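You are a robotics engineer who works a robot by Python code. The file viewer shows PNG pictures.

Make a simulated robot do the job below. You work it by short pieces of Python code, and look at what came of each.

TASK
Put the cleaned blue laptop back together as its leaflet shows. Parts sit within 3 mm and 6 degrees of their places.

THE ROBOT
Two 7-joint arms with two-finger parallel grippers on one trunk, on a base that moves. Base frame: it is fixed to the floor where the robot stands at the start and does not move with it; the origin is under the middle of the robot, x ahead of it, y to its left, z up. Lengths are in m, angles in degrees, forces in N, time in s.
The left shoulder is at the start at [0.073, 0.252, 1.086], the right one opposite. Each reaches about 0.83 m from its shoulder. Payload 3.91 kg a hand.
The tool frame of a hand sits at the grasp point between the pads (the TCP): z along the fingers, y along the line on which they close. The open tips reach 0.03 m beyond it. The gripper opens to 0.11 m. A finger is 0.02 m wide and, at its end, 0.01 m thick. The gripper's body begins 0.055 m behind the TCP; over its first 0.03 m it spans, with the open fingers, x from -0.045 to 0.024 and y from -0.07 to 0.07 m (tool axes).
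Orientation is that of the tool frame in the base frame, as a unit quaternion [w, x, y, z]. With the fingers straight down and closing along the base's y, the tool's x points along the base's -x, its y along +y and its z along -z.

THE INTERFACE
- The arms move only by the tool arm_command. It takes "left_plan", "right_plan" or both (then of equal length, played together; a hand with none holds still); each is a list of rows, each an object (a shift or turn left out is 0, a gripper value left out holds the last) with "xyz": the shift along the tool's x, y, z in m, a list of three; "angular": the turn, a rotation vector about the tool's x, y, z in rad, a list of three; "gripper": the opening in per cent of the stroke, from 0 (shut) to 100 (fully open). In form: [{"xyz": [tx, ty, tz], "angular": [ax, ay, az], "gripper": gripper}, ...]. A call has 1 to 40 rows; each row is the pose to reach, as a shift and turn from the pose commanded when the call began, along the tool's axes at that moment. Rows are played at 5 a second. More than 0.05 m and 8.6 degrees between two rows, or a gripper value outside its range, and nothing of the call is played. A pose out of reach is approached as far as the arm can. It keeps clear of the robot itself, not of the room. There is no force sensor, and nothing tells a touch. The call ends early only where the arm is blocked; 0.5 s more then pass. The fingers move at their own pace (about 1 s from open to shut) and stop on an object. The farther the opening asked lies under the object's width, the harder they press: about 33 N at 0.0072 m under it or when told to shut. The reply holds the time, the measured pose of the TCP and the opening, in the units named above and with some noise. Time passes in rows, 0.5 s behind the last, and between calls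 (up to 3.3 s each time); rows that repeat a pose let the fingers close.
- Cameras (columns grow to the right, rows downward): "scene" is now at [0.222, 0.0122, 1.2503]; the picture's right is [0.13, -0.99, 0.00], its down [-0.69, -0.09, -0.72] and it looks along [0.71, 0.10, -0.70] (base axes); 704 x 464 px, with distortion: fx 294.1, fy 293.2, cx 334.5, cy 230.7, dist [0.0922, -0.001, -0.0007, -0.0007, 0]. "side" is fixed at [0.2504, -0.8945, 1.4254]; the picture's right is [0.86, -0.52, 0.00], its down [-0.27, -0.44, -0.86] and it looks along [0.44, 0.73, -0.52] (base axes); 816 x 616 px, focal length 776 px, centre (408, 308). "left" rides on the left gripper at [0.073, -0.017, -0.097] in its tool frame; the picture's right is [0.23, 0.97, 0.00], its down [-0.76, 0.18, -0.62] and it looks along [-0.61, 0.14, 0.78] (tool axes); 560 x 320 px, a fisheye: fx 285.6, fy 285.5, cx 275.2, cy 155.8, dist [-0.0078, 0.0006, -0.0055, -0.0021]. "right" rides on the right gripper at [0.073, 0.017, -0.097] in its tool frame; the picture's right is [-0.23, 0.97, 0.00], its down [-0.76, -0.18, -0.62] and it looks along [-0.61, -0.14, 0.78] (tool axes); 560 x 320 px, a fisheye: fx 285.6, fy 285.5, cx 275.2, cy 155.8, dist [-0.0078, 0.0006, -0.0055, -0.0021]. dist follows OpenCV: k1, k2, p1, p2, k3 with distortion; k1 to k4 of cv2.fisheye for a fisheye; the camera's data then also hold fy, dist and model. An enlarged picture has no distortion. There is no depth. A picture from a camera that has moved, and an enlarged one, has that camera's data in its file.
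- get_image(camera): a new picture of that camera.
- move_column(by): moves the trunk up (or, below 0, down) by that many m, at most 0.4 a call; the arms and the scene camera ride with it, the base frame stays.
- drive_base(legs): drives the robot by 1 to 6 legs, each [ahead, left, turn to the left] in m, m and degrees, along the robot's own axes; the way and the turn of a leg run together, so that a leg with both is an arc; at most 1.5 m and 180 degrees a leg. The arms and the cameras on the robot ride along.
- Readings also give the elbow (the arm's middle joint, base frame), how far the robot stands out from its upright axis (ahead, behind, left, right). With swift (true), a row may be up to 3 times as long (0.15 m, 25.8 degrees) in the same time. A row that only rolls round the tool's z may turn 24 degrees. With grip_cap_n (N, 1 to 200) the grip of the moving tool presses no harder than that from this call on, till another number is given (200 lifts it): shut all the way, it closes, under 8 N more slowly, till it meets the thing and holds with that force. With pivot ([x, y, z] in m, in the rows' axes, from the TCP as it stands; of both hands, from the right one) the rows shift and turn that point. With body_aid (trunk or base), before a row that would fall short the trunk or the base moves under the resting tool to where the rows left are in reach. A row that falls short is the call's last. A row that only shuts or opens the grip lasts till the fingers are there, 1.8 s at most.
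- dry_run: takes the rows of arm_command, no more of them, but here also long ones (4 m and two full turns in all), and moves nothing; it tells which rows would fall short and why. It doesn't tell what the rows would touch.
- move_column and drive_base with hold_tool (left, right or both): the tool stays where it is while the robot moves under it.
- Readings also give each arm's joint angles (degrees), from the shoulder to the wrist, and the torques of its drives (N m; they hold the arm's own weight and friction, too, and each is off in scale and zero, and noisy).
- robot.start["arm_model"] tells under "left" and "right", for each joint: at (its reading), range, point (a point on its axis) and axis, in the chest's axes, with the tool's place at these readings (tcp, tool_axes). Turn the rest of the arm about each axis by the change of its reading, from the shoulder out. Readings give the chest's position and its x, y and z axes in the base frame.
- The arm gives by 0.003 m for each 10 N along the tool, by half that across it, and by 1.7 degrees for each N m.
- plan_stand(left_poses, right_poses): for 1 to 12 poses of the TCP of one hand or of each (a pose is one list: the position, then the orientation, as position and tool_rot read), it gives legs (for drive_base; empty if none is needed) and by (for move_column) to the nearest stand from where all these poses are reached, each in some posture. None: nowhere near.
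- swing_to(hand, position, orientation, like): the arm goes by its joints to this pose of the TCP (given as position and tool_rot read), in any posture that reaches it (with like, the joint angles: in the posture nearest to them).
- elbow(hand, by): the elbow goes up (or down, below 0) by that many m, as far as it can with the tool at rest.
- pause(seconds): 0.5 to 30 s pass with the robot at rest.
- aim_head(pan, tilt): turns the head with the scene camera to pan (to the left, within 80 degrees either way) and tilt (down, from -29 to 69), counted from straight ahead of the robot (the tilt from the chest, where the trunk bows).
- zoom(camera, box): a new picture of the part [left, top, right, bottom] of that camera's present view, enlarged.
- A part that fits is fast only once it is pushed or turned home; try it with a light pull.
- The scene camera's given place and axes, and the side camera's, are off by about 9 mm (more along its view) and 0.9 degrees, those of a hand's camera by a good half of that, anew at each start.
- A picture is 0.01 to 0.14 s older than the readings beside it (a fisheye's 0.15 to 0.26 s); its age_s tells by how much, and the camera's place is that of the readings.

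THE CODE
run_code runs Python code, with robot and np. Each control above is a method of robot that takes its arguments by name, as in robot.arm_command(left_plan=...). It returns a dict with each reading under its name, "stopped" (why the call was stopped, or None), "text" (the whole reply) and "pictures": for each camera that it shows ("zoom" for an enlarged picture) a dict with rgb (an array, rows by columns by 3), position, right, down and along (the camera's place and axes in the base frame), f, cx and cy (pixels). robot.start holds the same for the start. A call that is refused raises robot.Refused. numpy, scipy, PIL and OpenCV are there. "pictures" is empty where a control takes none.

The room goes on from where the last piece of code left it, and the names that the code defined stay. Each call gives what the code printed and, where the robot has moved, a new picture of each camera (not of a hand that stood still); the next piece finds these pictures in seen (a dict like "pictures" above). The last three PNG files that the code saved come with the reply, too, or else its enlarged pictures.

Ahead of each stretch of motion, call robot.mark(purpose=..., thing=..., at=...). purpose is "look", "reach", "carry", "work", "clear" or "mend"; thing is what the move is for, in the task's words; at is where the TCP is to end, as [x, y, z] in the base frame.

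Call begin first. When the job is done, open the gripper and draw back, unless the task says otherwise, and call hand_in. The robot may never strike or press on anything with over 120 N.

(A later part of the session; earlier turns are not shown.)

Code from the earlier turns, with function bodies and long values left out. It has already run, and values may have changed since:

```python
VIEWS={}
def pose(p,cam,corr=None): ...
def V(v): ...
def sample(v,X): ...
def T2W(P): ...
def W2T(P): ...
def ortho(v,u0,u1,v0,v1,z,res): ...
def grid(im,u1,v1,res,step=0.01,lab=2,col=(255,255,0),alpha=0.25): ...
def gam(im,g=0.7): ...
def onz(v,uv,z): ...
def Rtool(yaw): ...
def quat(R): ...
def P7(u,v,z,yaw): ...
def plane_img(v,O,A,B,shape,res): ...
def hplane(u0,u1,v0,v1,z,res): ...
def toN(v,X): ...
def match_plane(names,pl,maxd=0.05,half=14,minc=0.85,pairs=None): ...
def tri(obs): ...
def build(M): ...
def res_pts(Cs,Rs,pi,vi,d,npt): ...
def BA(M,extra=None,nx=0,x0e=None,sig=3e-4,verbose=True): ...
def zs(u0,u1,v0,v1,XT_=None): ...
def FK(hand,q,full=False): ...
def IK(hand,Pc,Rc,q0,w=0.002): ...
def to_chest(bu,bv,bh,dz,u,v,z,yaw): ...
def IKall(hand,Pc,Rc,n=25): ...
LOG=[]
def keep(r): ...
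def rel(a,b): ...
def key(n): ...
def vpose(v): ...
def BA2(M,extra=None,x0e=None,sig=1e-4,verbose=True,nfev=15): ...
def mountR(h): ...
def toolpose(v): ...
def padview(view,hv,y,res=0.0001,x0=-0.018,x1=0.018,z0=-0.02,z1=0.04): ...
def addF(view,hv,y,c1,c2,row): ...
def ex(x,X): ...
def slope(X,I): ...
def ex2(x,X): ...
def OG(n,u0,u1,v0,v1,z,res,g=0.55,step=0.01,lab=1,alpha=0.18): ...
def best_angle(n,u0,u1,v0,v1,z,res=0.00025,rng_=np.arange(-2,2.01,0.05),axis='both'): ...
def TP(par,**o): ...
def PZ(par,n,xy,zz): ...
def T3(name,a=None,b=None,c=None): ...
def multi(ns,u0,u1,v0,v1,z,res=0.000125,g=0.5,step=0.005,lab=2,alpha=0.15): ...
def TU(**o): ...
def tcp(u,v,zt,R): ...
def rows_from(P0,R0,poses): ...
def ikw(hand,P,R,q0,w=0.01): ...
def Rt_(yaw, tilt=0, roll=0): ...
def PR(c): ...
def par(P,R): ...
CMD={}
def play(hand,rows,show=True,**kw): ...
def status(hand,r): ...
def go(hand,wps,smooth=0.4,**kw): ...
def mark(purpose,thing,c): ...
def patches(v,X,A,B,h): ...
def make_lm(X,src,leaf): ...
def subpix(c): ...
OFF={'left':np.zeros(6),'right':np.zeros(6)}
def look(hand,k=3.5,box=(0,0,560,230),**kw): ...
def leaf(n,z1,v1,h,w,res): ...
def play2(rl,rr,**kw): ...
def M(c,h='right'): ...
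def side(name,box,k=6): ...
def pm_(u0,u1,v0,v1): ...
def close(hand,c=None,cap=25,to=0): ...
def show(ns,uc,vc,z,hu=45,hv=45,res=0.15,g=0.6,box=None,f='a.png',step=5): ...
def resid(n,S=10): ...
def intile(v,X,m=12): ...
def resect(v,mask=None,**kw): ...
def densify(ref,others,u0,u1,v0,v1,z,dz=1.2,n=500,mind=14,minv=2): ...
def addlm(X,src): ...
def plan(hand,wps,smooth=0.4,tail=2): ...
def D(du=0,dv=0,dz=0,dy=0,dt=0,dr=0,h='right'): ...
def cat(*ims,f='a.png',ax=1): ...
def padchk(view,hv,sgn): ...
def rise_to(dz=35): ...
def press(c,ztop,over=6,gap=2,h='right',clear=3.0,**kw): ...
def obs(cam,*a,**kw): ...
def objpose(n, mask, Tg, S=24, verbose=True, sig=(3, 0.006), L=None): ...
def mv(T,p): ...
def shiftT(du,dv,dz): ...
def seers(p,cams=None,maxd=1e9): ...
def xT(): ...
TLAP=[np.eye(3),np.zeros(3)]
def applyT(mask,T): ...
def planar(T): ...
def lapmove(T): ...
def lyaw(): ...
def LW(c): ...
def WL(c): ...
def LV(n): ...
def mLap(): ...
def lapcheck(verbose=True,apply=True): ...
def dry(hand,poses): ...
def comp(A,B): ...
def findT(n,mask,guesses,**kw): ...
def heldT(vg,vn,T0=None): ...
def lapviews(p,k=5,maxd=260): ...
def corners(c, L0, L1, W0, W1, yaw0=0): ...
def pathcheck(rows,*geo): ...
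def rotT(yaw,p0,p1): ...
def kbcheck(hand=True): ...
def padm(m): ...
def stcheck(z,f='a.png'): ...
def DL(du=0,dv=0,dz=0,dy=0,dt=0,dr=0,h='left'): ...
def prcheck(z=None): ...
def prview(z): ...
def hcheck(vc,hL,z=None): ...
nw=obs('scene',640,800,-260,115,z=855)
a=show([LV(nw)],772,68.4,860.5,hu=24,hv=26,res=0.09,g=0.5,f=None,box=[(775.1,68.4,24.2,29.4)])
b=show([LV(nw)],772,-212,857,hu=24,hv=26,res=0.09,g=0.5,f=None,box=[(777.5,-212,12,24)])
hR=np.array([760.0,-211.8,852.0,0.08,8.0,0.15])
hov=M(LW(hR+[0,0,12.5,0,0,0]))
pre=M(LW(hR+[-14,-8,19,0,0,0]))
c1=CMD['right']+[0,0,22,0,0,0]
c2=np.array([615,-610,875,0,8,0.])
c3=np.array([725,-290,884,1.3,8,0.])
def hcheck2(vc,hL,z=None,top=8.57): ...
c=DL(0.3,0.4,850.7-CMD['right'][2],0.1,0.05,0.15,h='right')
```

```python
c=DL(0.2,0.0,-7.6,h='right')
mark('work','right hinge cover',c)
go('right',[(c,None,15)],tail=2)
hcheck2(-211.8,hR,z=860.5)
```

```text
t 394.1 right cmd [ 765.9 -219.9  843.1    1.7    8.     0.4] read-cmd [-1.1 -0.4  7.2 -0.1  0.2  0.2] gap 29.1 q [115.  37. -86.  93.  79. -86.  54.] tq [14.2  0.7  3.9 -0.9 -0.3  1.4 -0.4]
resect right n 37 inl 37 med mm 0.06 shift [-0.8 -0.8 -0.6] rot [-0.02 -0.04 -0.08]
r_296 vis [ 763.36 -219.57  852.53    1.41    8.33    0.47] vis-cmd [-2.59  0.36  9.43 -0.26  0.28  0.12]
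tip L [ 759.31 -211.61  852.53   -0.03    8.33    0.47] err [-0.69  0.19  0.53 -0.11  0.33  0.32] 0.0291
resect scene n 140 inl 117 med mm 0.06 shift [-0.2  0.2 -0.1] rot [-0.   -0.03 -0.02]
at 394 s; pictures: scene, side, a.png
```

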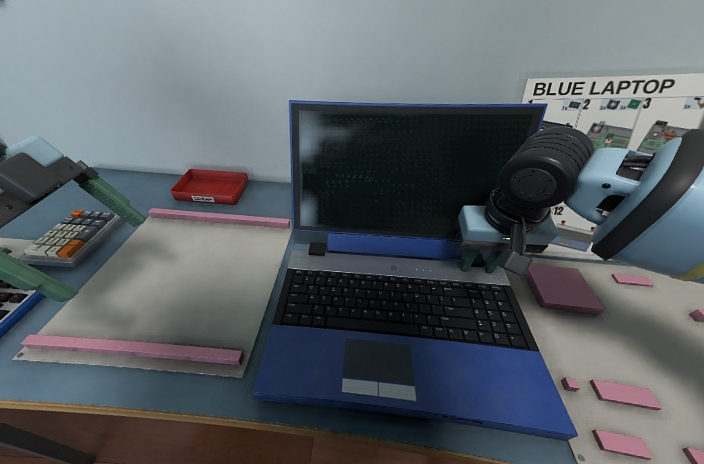

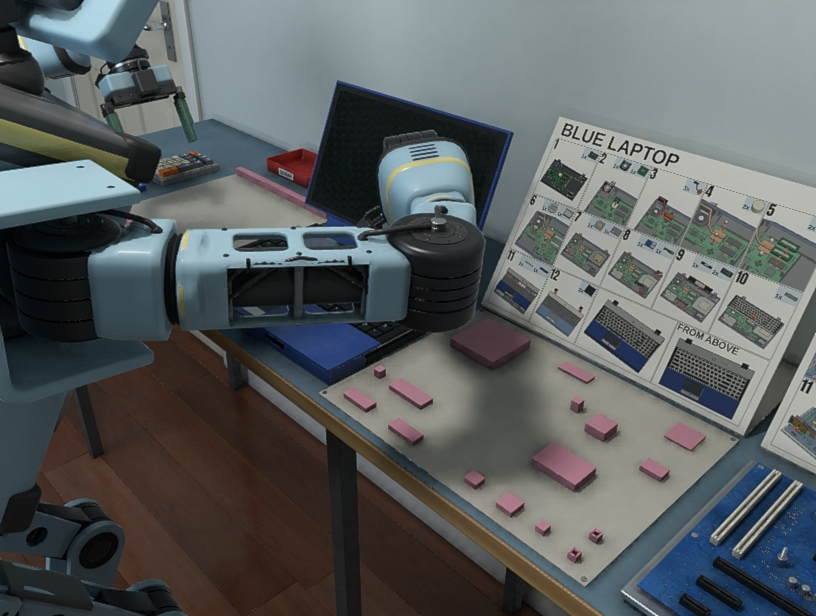

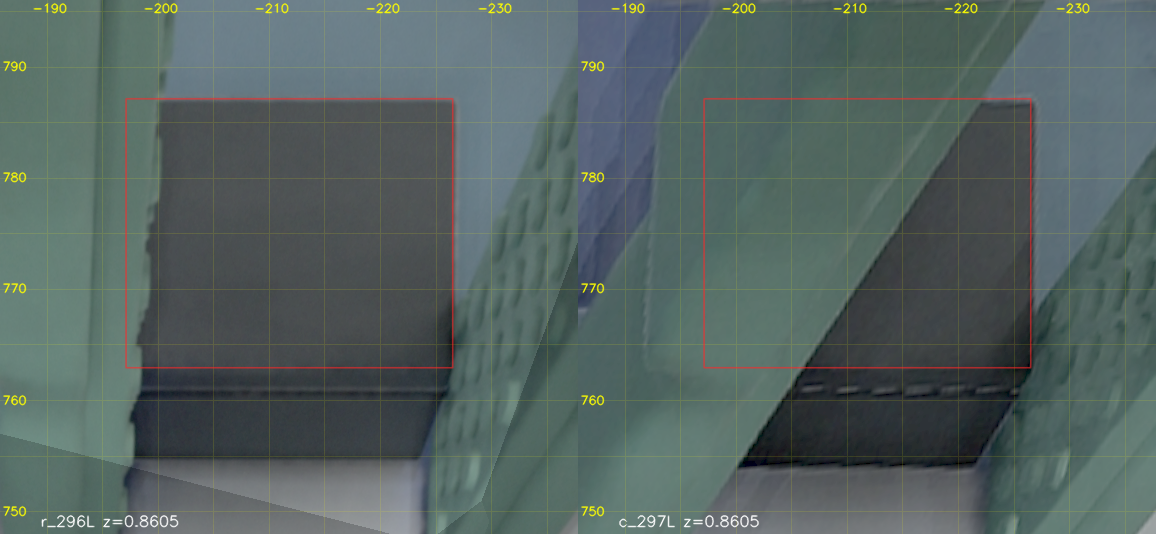

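```python
c=CMD['right'].copy();c[:3]=[765.3,-219.8,851.6];c[3]-=0.1
go('right',[(c,None,20)],tail=2)
n,nw,tl=hcheck2(-211.8,hR,z=860.5)
import shutil;shutil.copy('a.png','a1.png')
ims=[show([LV(k)],772,-215,860.5,hu=22,hv=18,res=0.08,g=0.5,f=None,box=[(775.05,-211.8,24.2,29.4)]) for k in ('c_295','c_297',nw)]
cat(*ims)
```

```text
t 395.6 right cmd [ 765.3 -219.8  851.6    1.6    8.     0.4] read-cmd [-0.4 -0.5 -1.1 -0.2 -0.1  0. ] gap 29.1 q [115.  37. -86.  93.  79. -87.  54.] tq [22.1  1.2  9.  -0.5 -0.4  0.6 -0.4]
resect right n 38 inl 38 med mm 0.06 shift [-0.9  0.8 -0.2] rot [-0.02 -0.04 -0.1 ]
r_298 vis [ 763.3  -219.58  852.66    1.44    7.92    0.51] vis-cmd [-2.    0.22  1.06 -0.14 -0.13  0.16]
tip L [ 759.25 -211.63  852.66   -0.01    7.92    0.51] err [-0.75  0.17  0.66 -0.09 -0.08  0.36] 0.0291
resect scene n 141 inl 116 med mm 0.06 shift [-0.2  0.2 -0. ] rot [ 0.   -0.02 -0.03]
at 396 s; pictures: scene, side, a1.png, a.png
```

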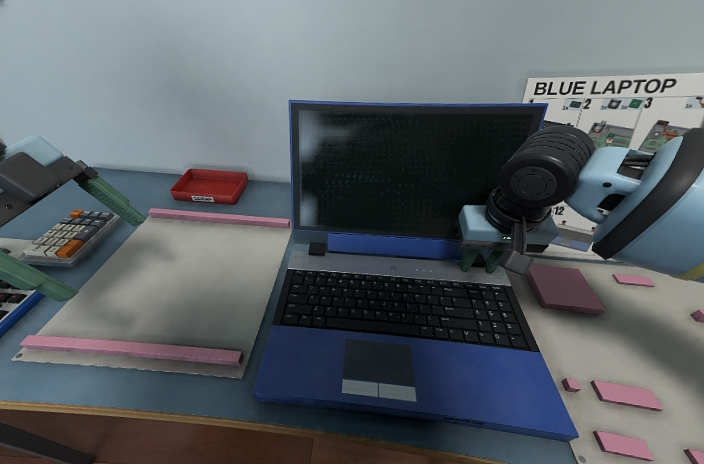

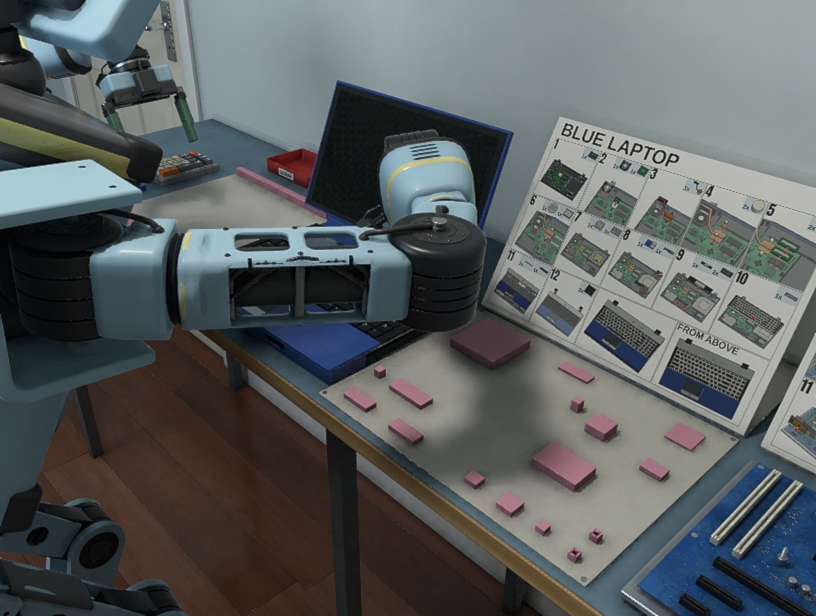

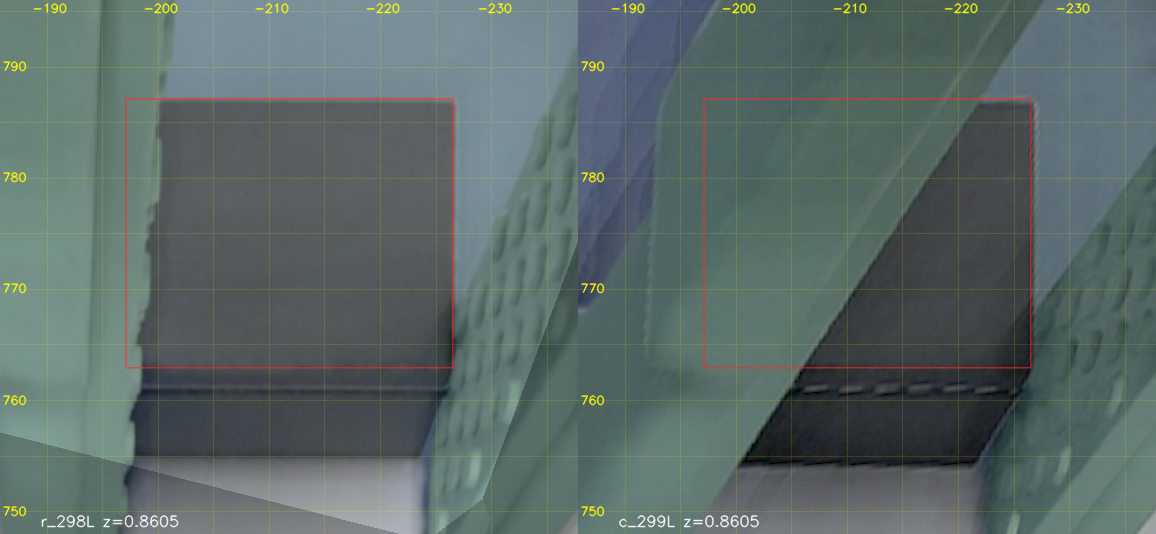

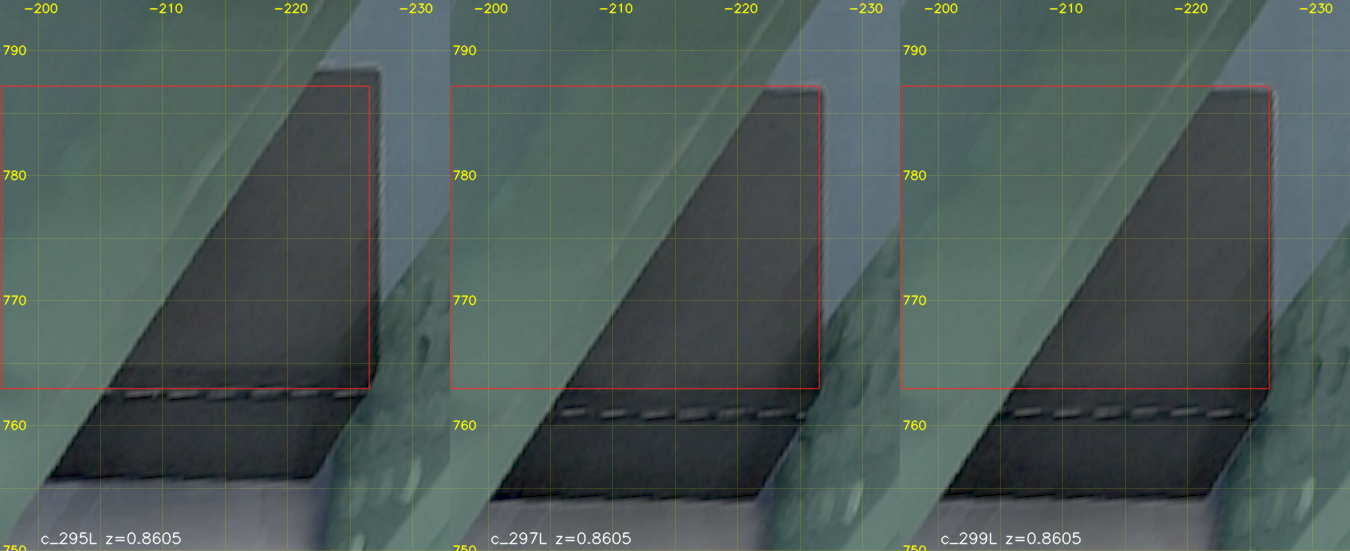

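```python
c0=CMD['right'].copy();c1=DL(-5,0,17,h='right');c2=np.array([725,-235,905,1.5,10,0.]);c3=np.array([590,-430,985,0,15,0.])
dry('right',[c1,c2,c3])
mark('clear','right hinge cover',c3)
play('right',np.array([np.r_[c0,35.]]))
go('right',[(c1,None,50),(c2,42,140),(c3,110,220)],tail=2)
lapcheck(apply=False)
nw=obs('scene',520,810,-280,130,z=852)
a=show([LV(nw)],772,68.4,860.5,hu=24,hv=26,res=0.09,g=0.5,f=None,box=[(775.05,68.4,24.2,29.4)])
b=show([LV(nw)],772,-211.8,860.5,hu=24,hv=26,res=0.09,g=0.5,f=None,box=[(775.05,-211.8,24.2,29.4)])
cat(a,b,f='a1.png')
show([LV(nw)],660,-72,850.3,hu=145,hv=200,res=0.3,g=0.55,f='a2.png',step=20);
```

```text
every row is in reach
t 396.2 right cmd [ 765.3 -219.8  851.6    1.6    8.     0.4] read-cmd [ 0.1  0.5 -1.2 -0.2 -0.1  0. ] gap 35.1 q [115.  37. -86.  93.  79. -87.  54.] tq [22.3  0.9  8.7 -0.   0.2  0.3 -0.4]
t 399.3 right cmd [ 590. -430.  985.    0.   15.    0.] read-cmd [ 0.7 -1.3 -1.1 -0.1 -0.   0.2] gap 109.9 q [126.  87. -73. 128.  94. -96.  41.] tq [ 9.1  0.7  7.3 -1.4  0.1  0.3 -0.4]
laptop moved [[-0.1, -0.1], [0.1, 0.0]]
resect scene n 161 inl 134 med mm 0.05 shift [-0.4 -0.1 -0.2] rot [ 0.02 -0.05 -0.01]
at 399 s; pictures: scene, right, side, a1.png, a2.png
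```

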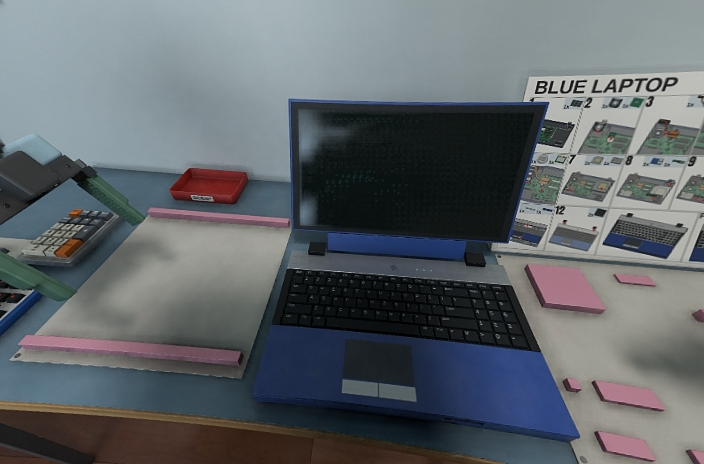

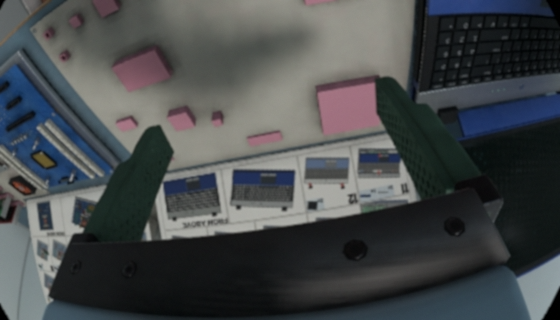

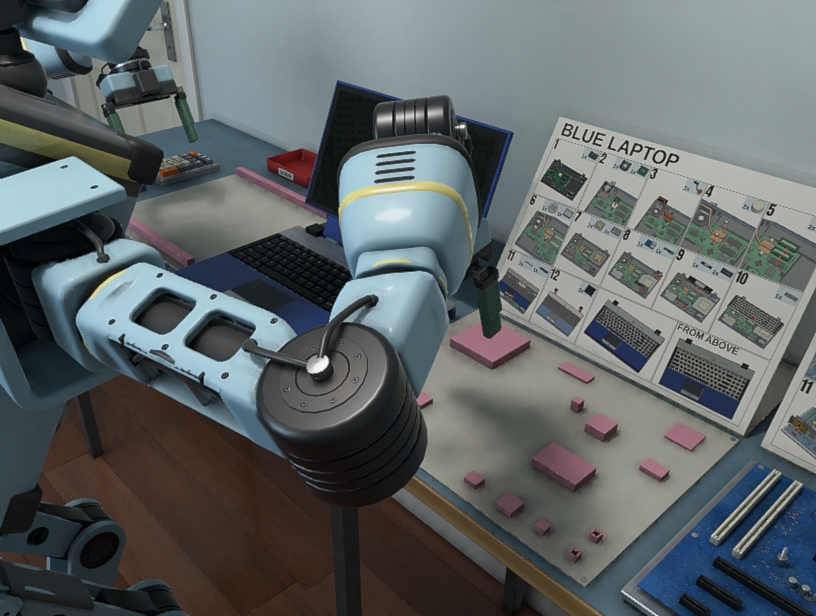

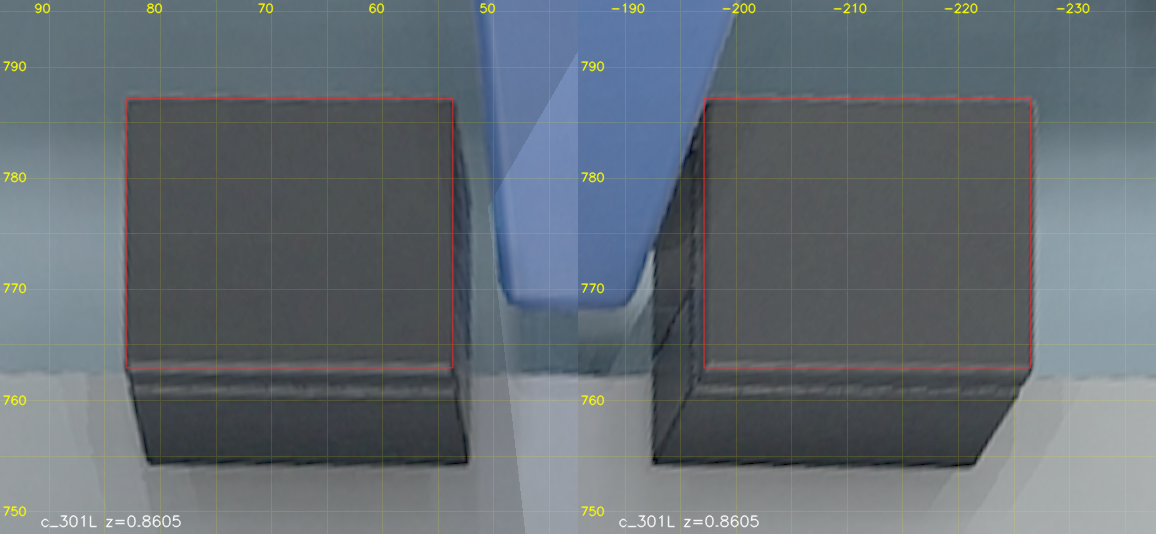

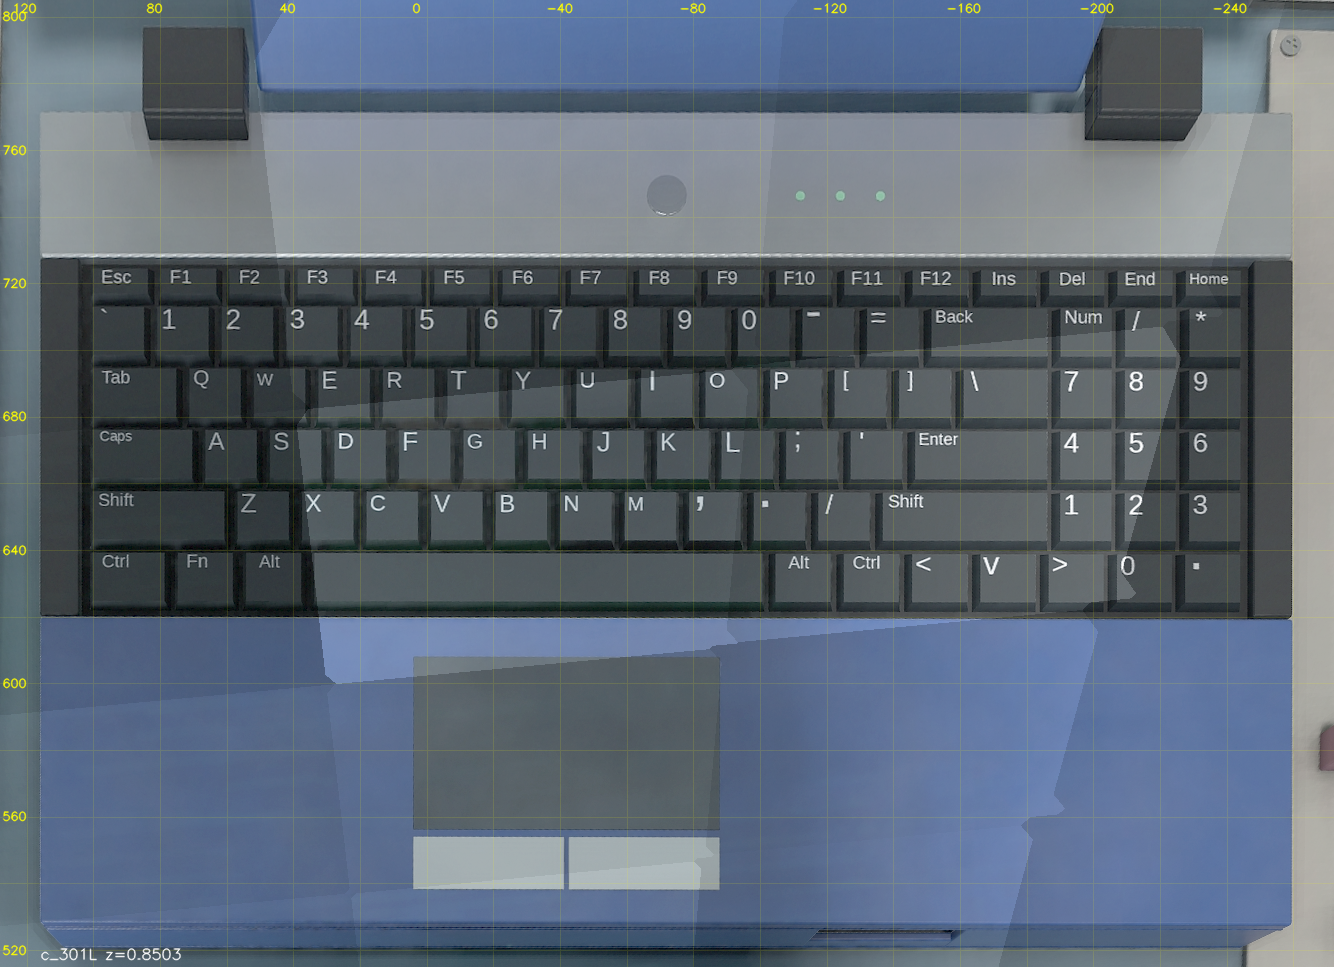

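```python
st=robot.start['pictures']
s0=st['side']['rgb'];s1=robot.get_image(camera='side')['pictures']['side']['rgb']
cat(s0,s1,f='a1.png')
c0=st['scene']['rgb'];c1=robot.get_image(camera='scene')['pictures']['scene']['rgb']
cat(c0,c1,f='a2.png')
try:
    names=[k for k in VIEWS.keys()] if 'VIEWS' in globals() else None
except Exception as e: names=None
print(names[:40] if names else None)
```

```text
['side0', 'scene0', 'left0', 'right0', 'side1', 'scene1', 'left1', 'right1', 'r_1', 'r_2', 's2', 'r_3', 'r_4', 'l_5', 'c_6', 's_7', 'r_8', 'l_9', 'r_10', 'c_11', 's_12', 'r_13', 'l_14', 'c_15', 'r_16', 'l_17', 'c_18', 's_hs', 's_19', 's_20', 'r_21', 's_22', 'r_23', 's_24', 'r_25', 's_26', 'c_27', 'r_28', 'c_29', 'l_30']
at 399 s; pictures: a1.png, a2.png
```

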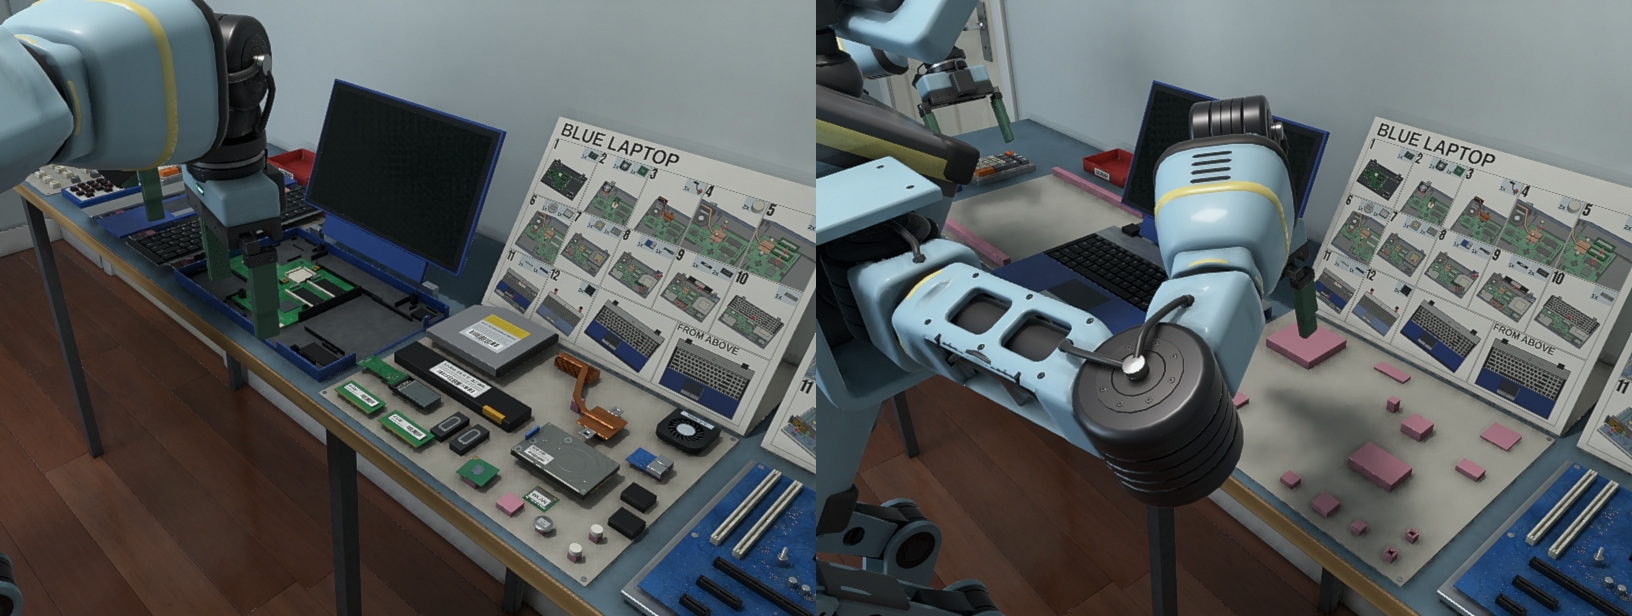

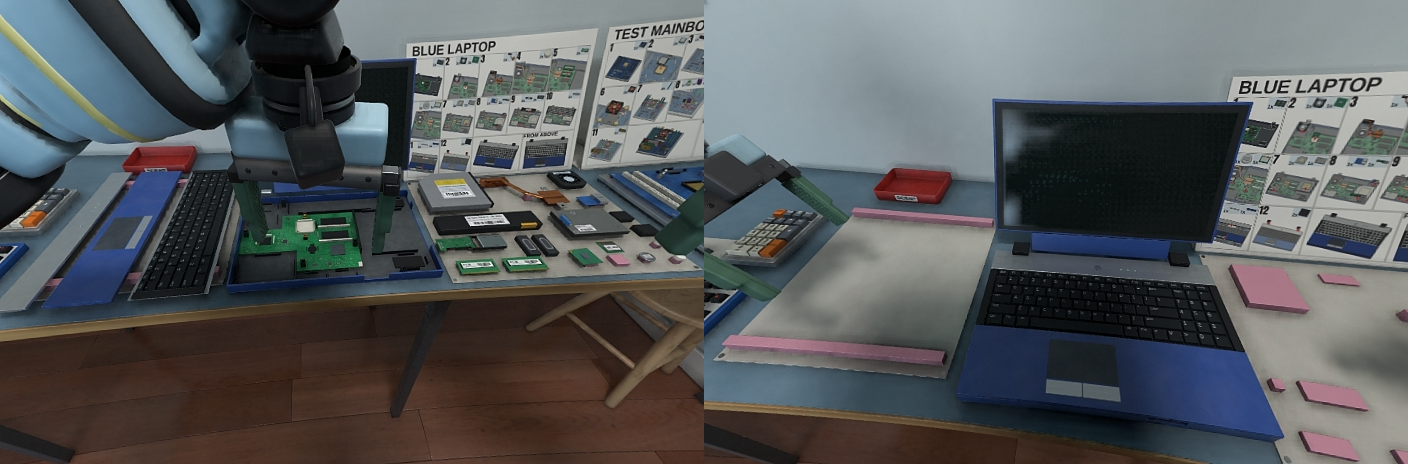

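```python
ims=[]
for k in ['scene0','scene1','c_6']:
    try: ims.append(show([k],660,345,835,hu=200,hv=80,res=0.45,g=0.6,f=None,step=40))
    except Exception as e: print(k,e)
cat(*ims)
```

```text
at 399 s; pictures: a.png
```

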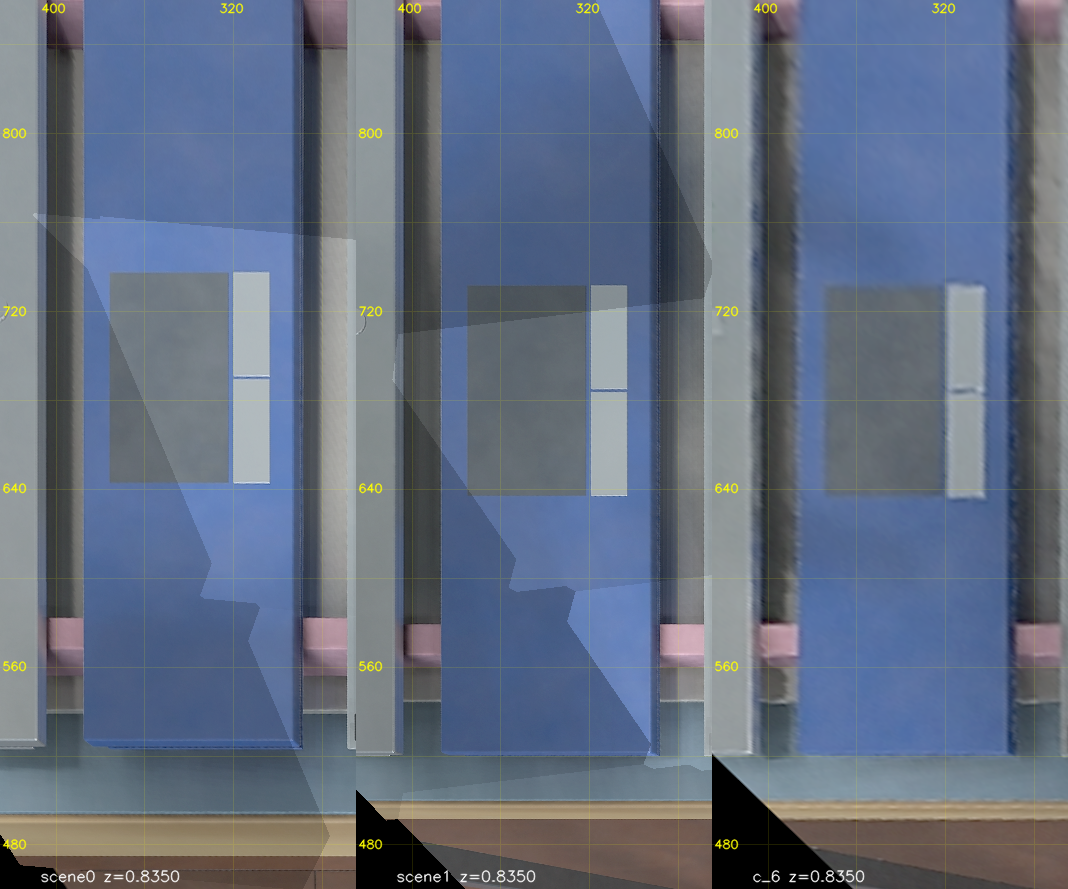

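```python
show(['scene0'],690,428,835,hu=60,hv=40,res=0.2,g=0.6,step=20);
```

```text
at 399 s; pictures: a.png
```

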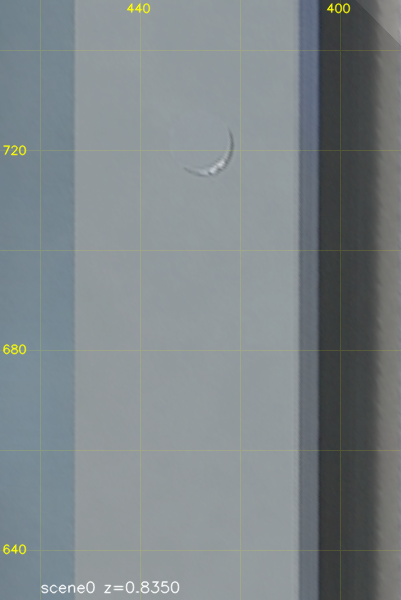

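```python
show(['scene0'],750,428,835,hu=60,hv=40,res=0.2,g=0.6,step=20);
```

```text
at 399 s; pictures: a.png
```

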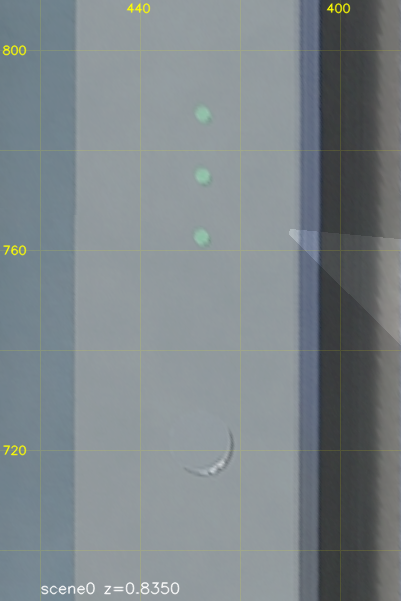

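Request:
hand_in()

```text
Handed in.
```

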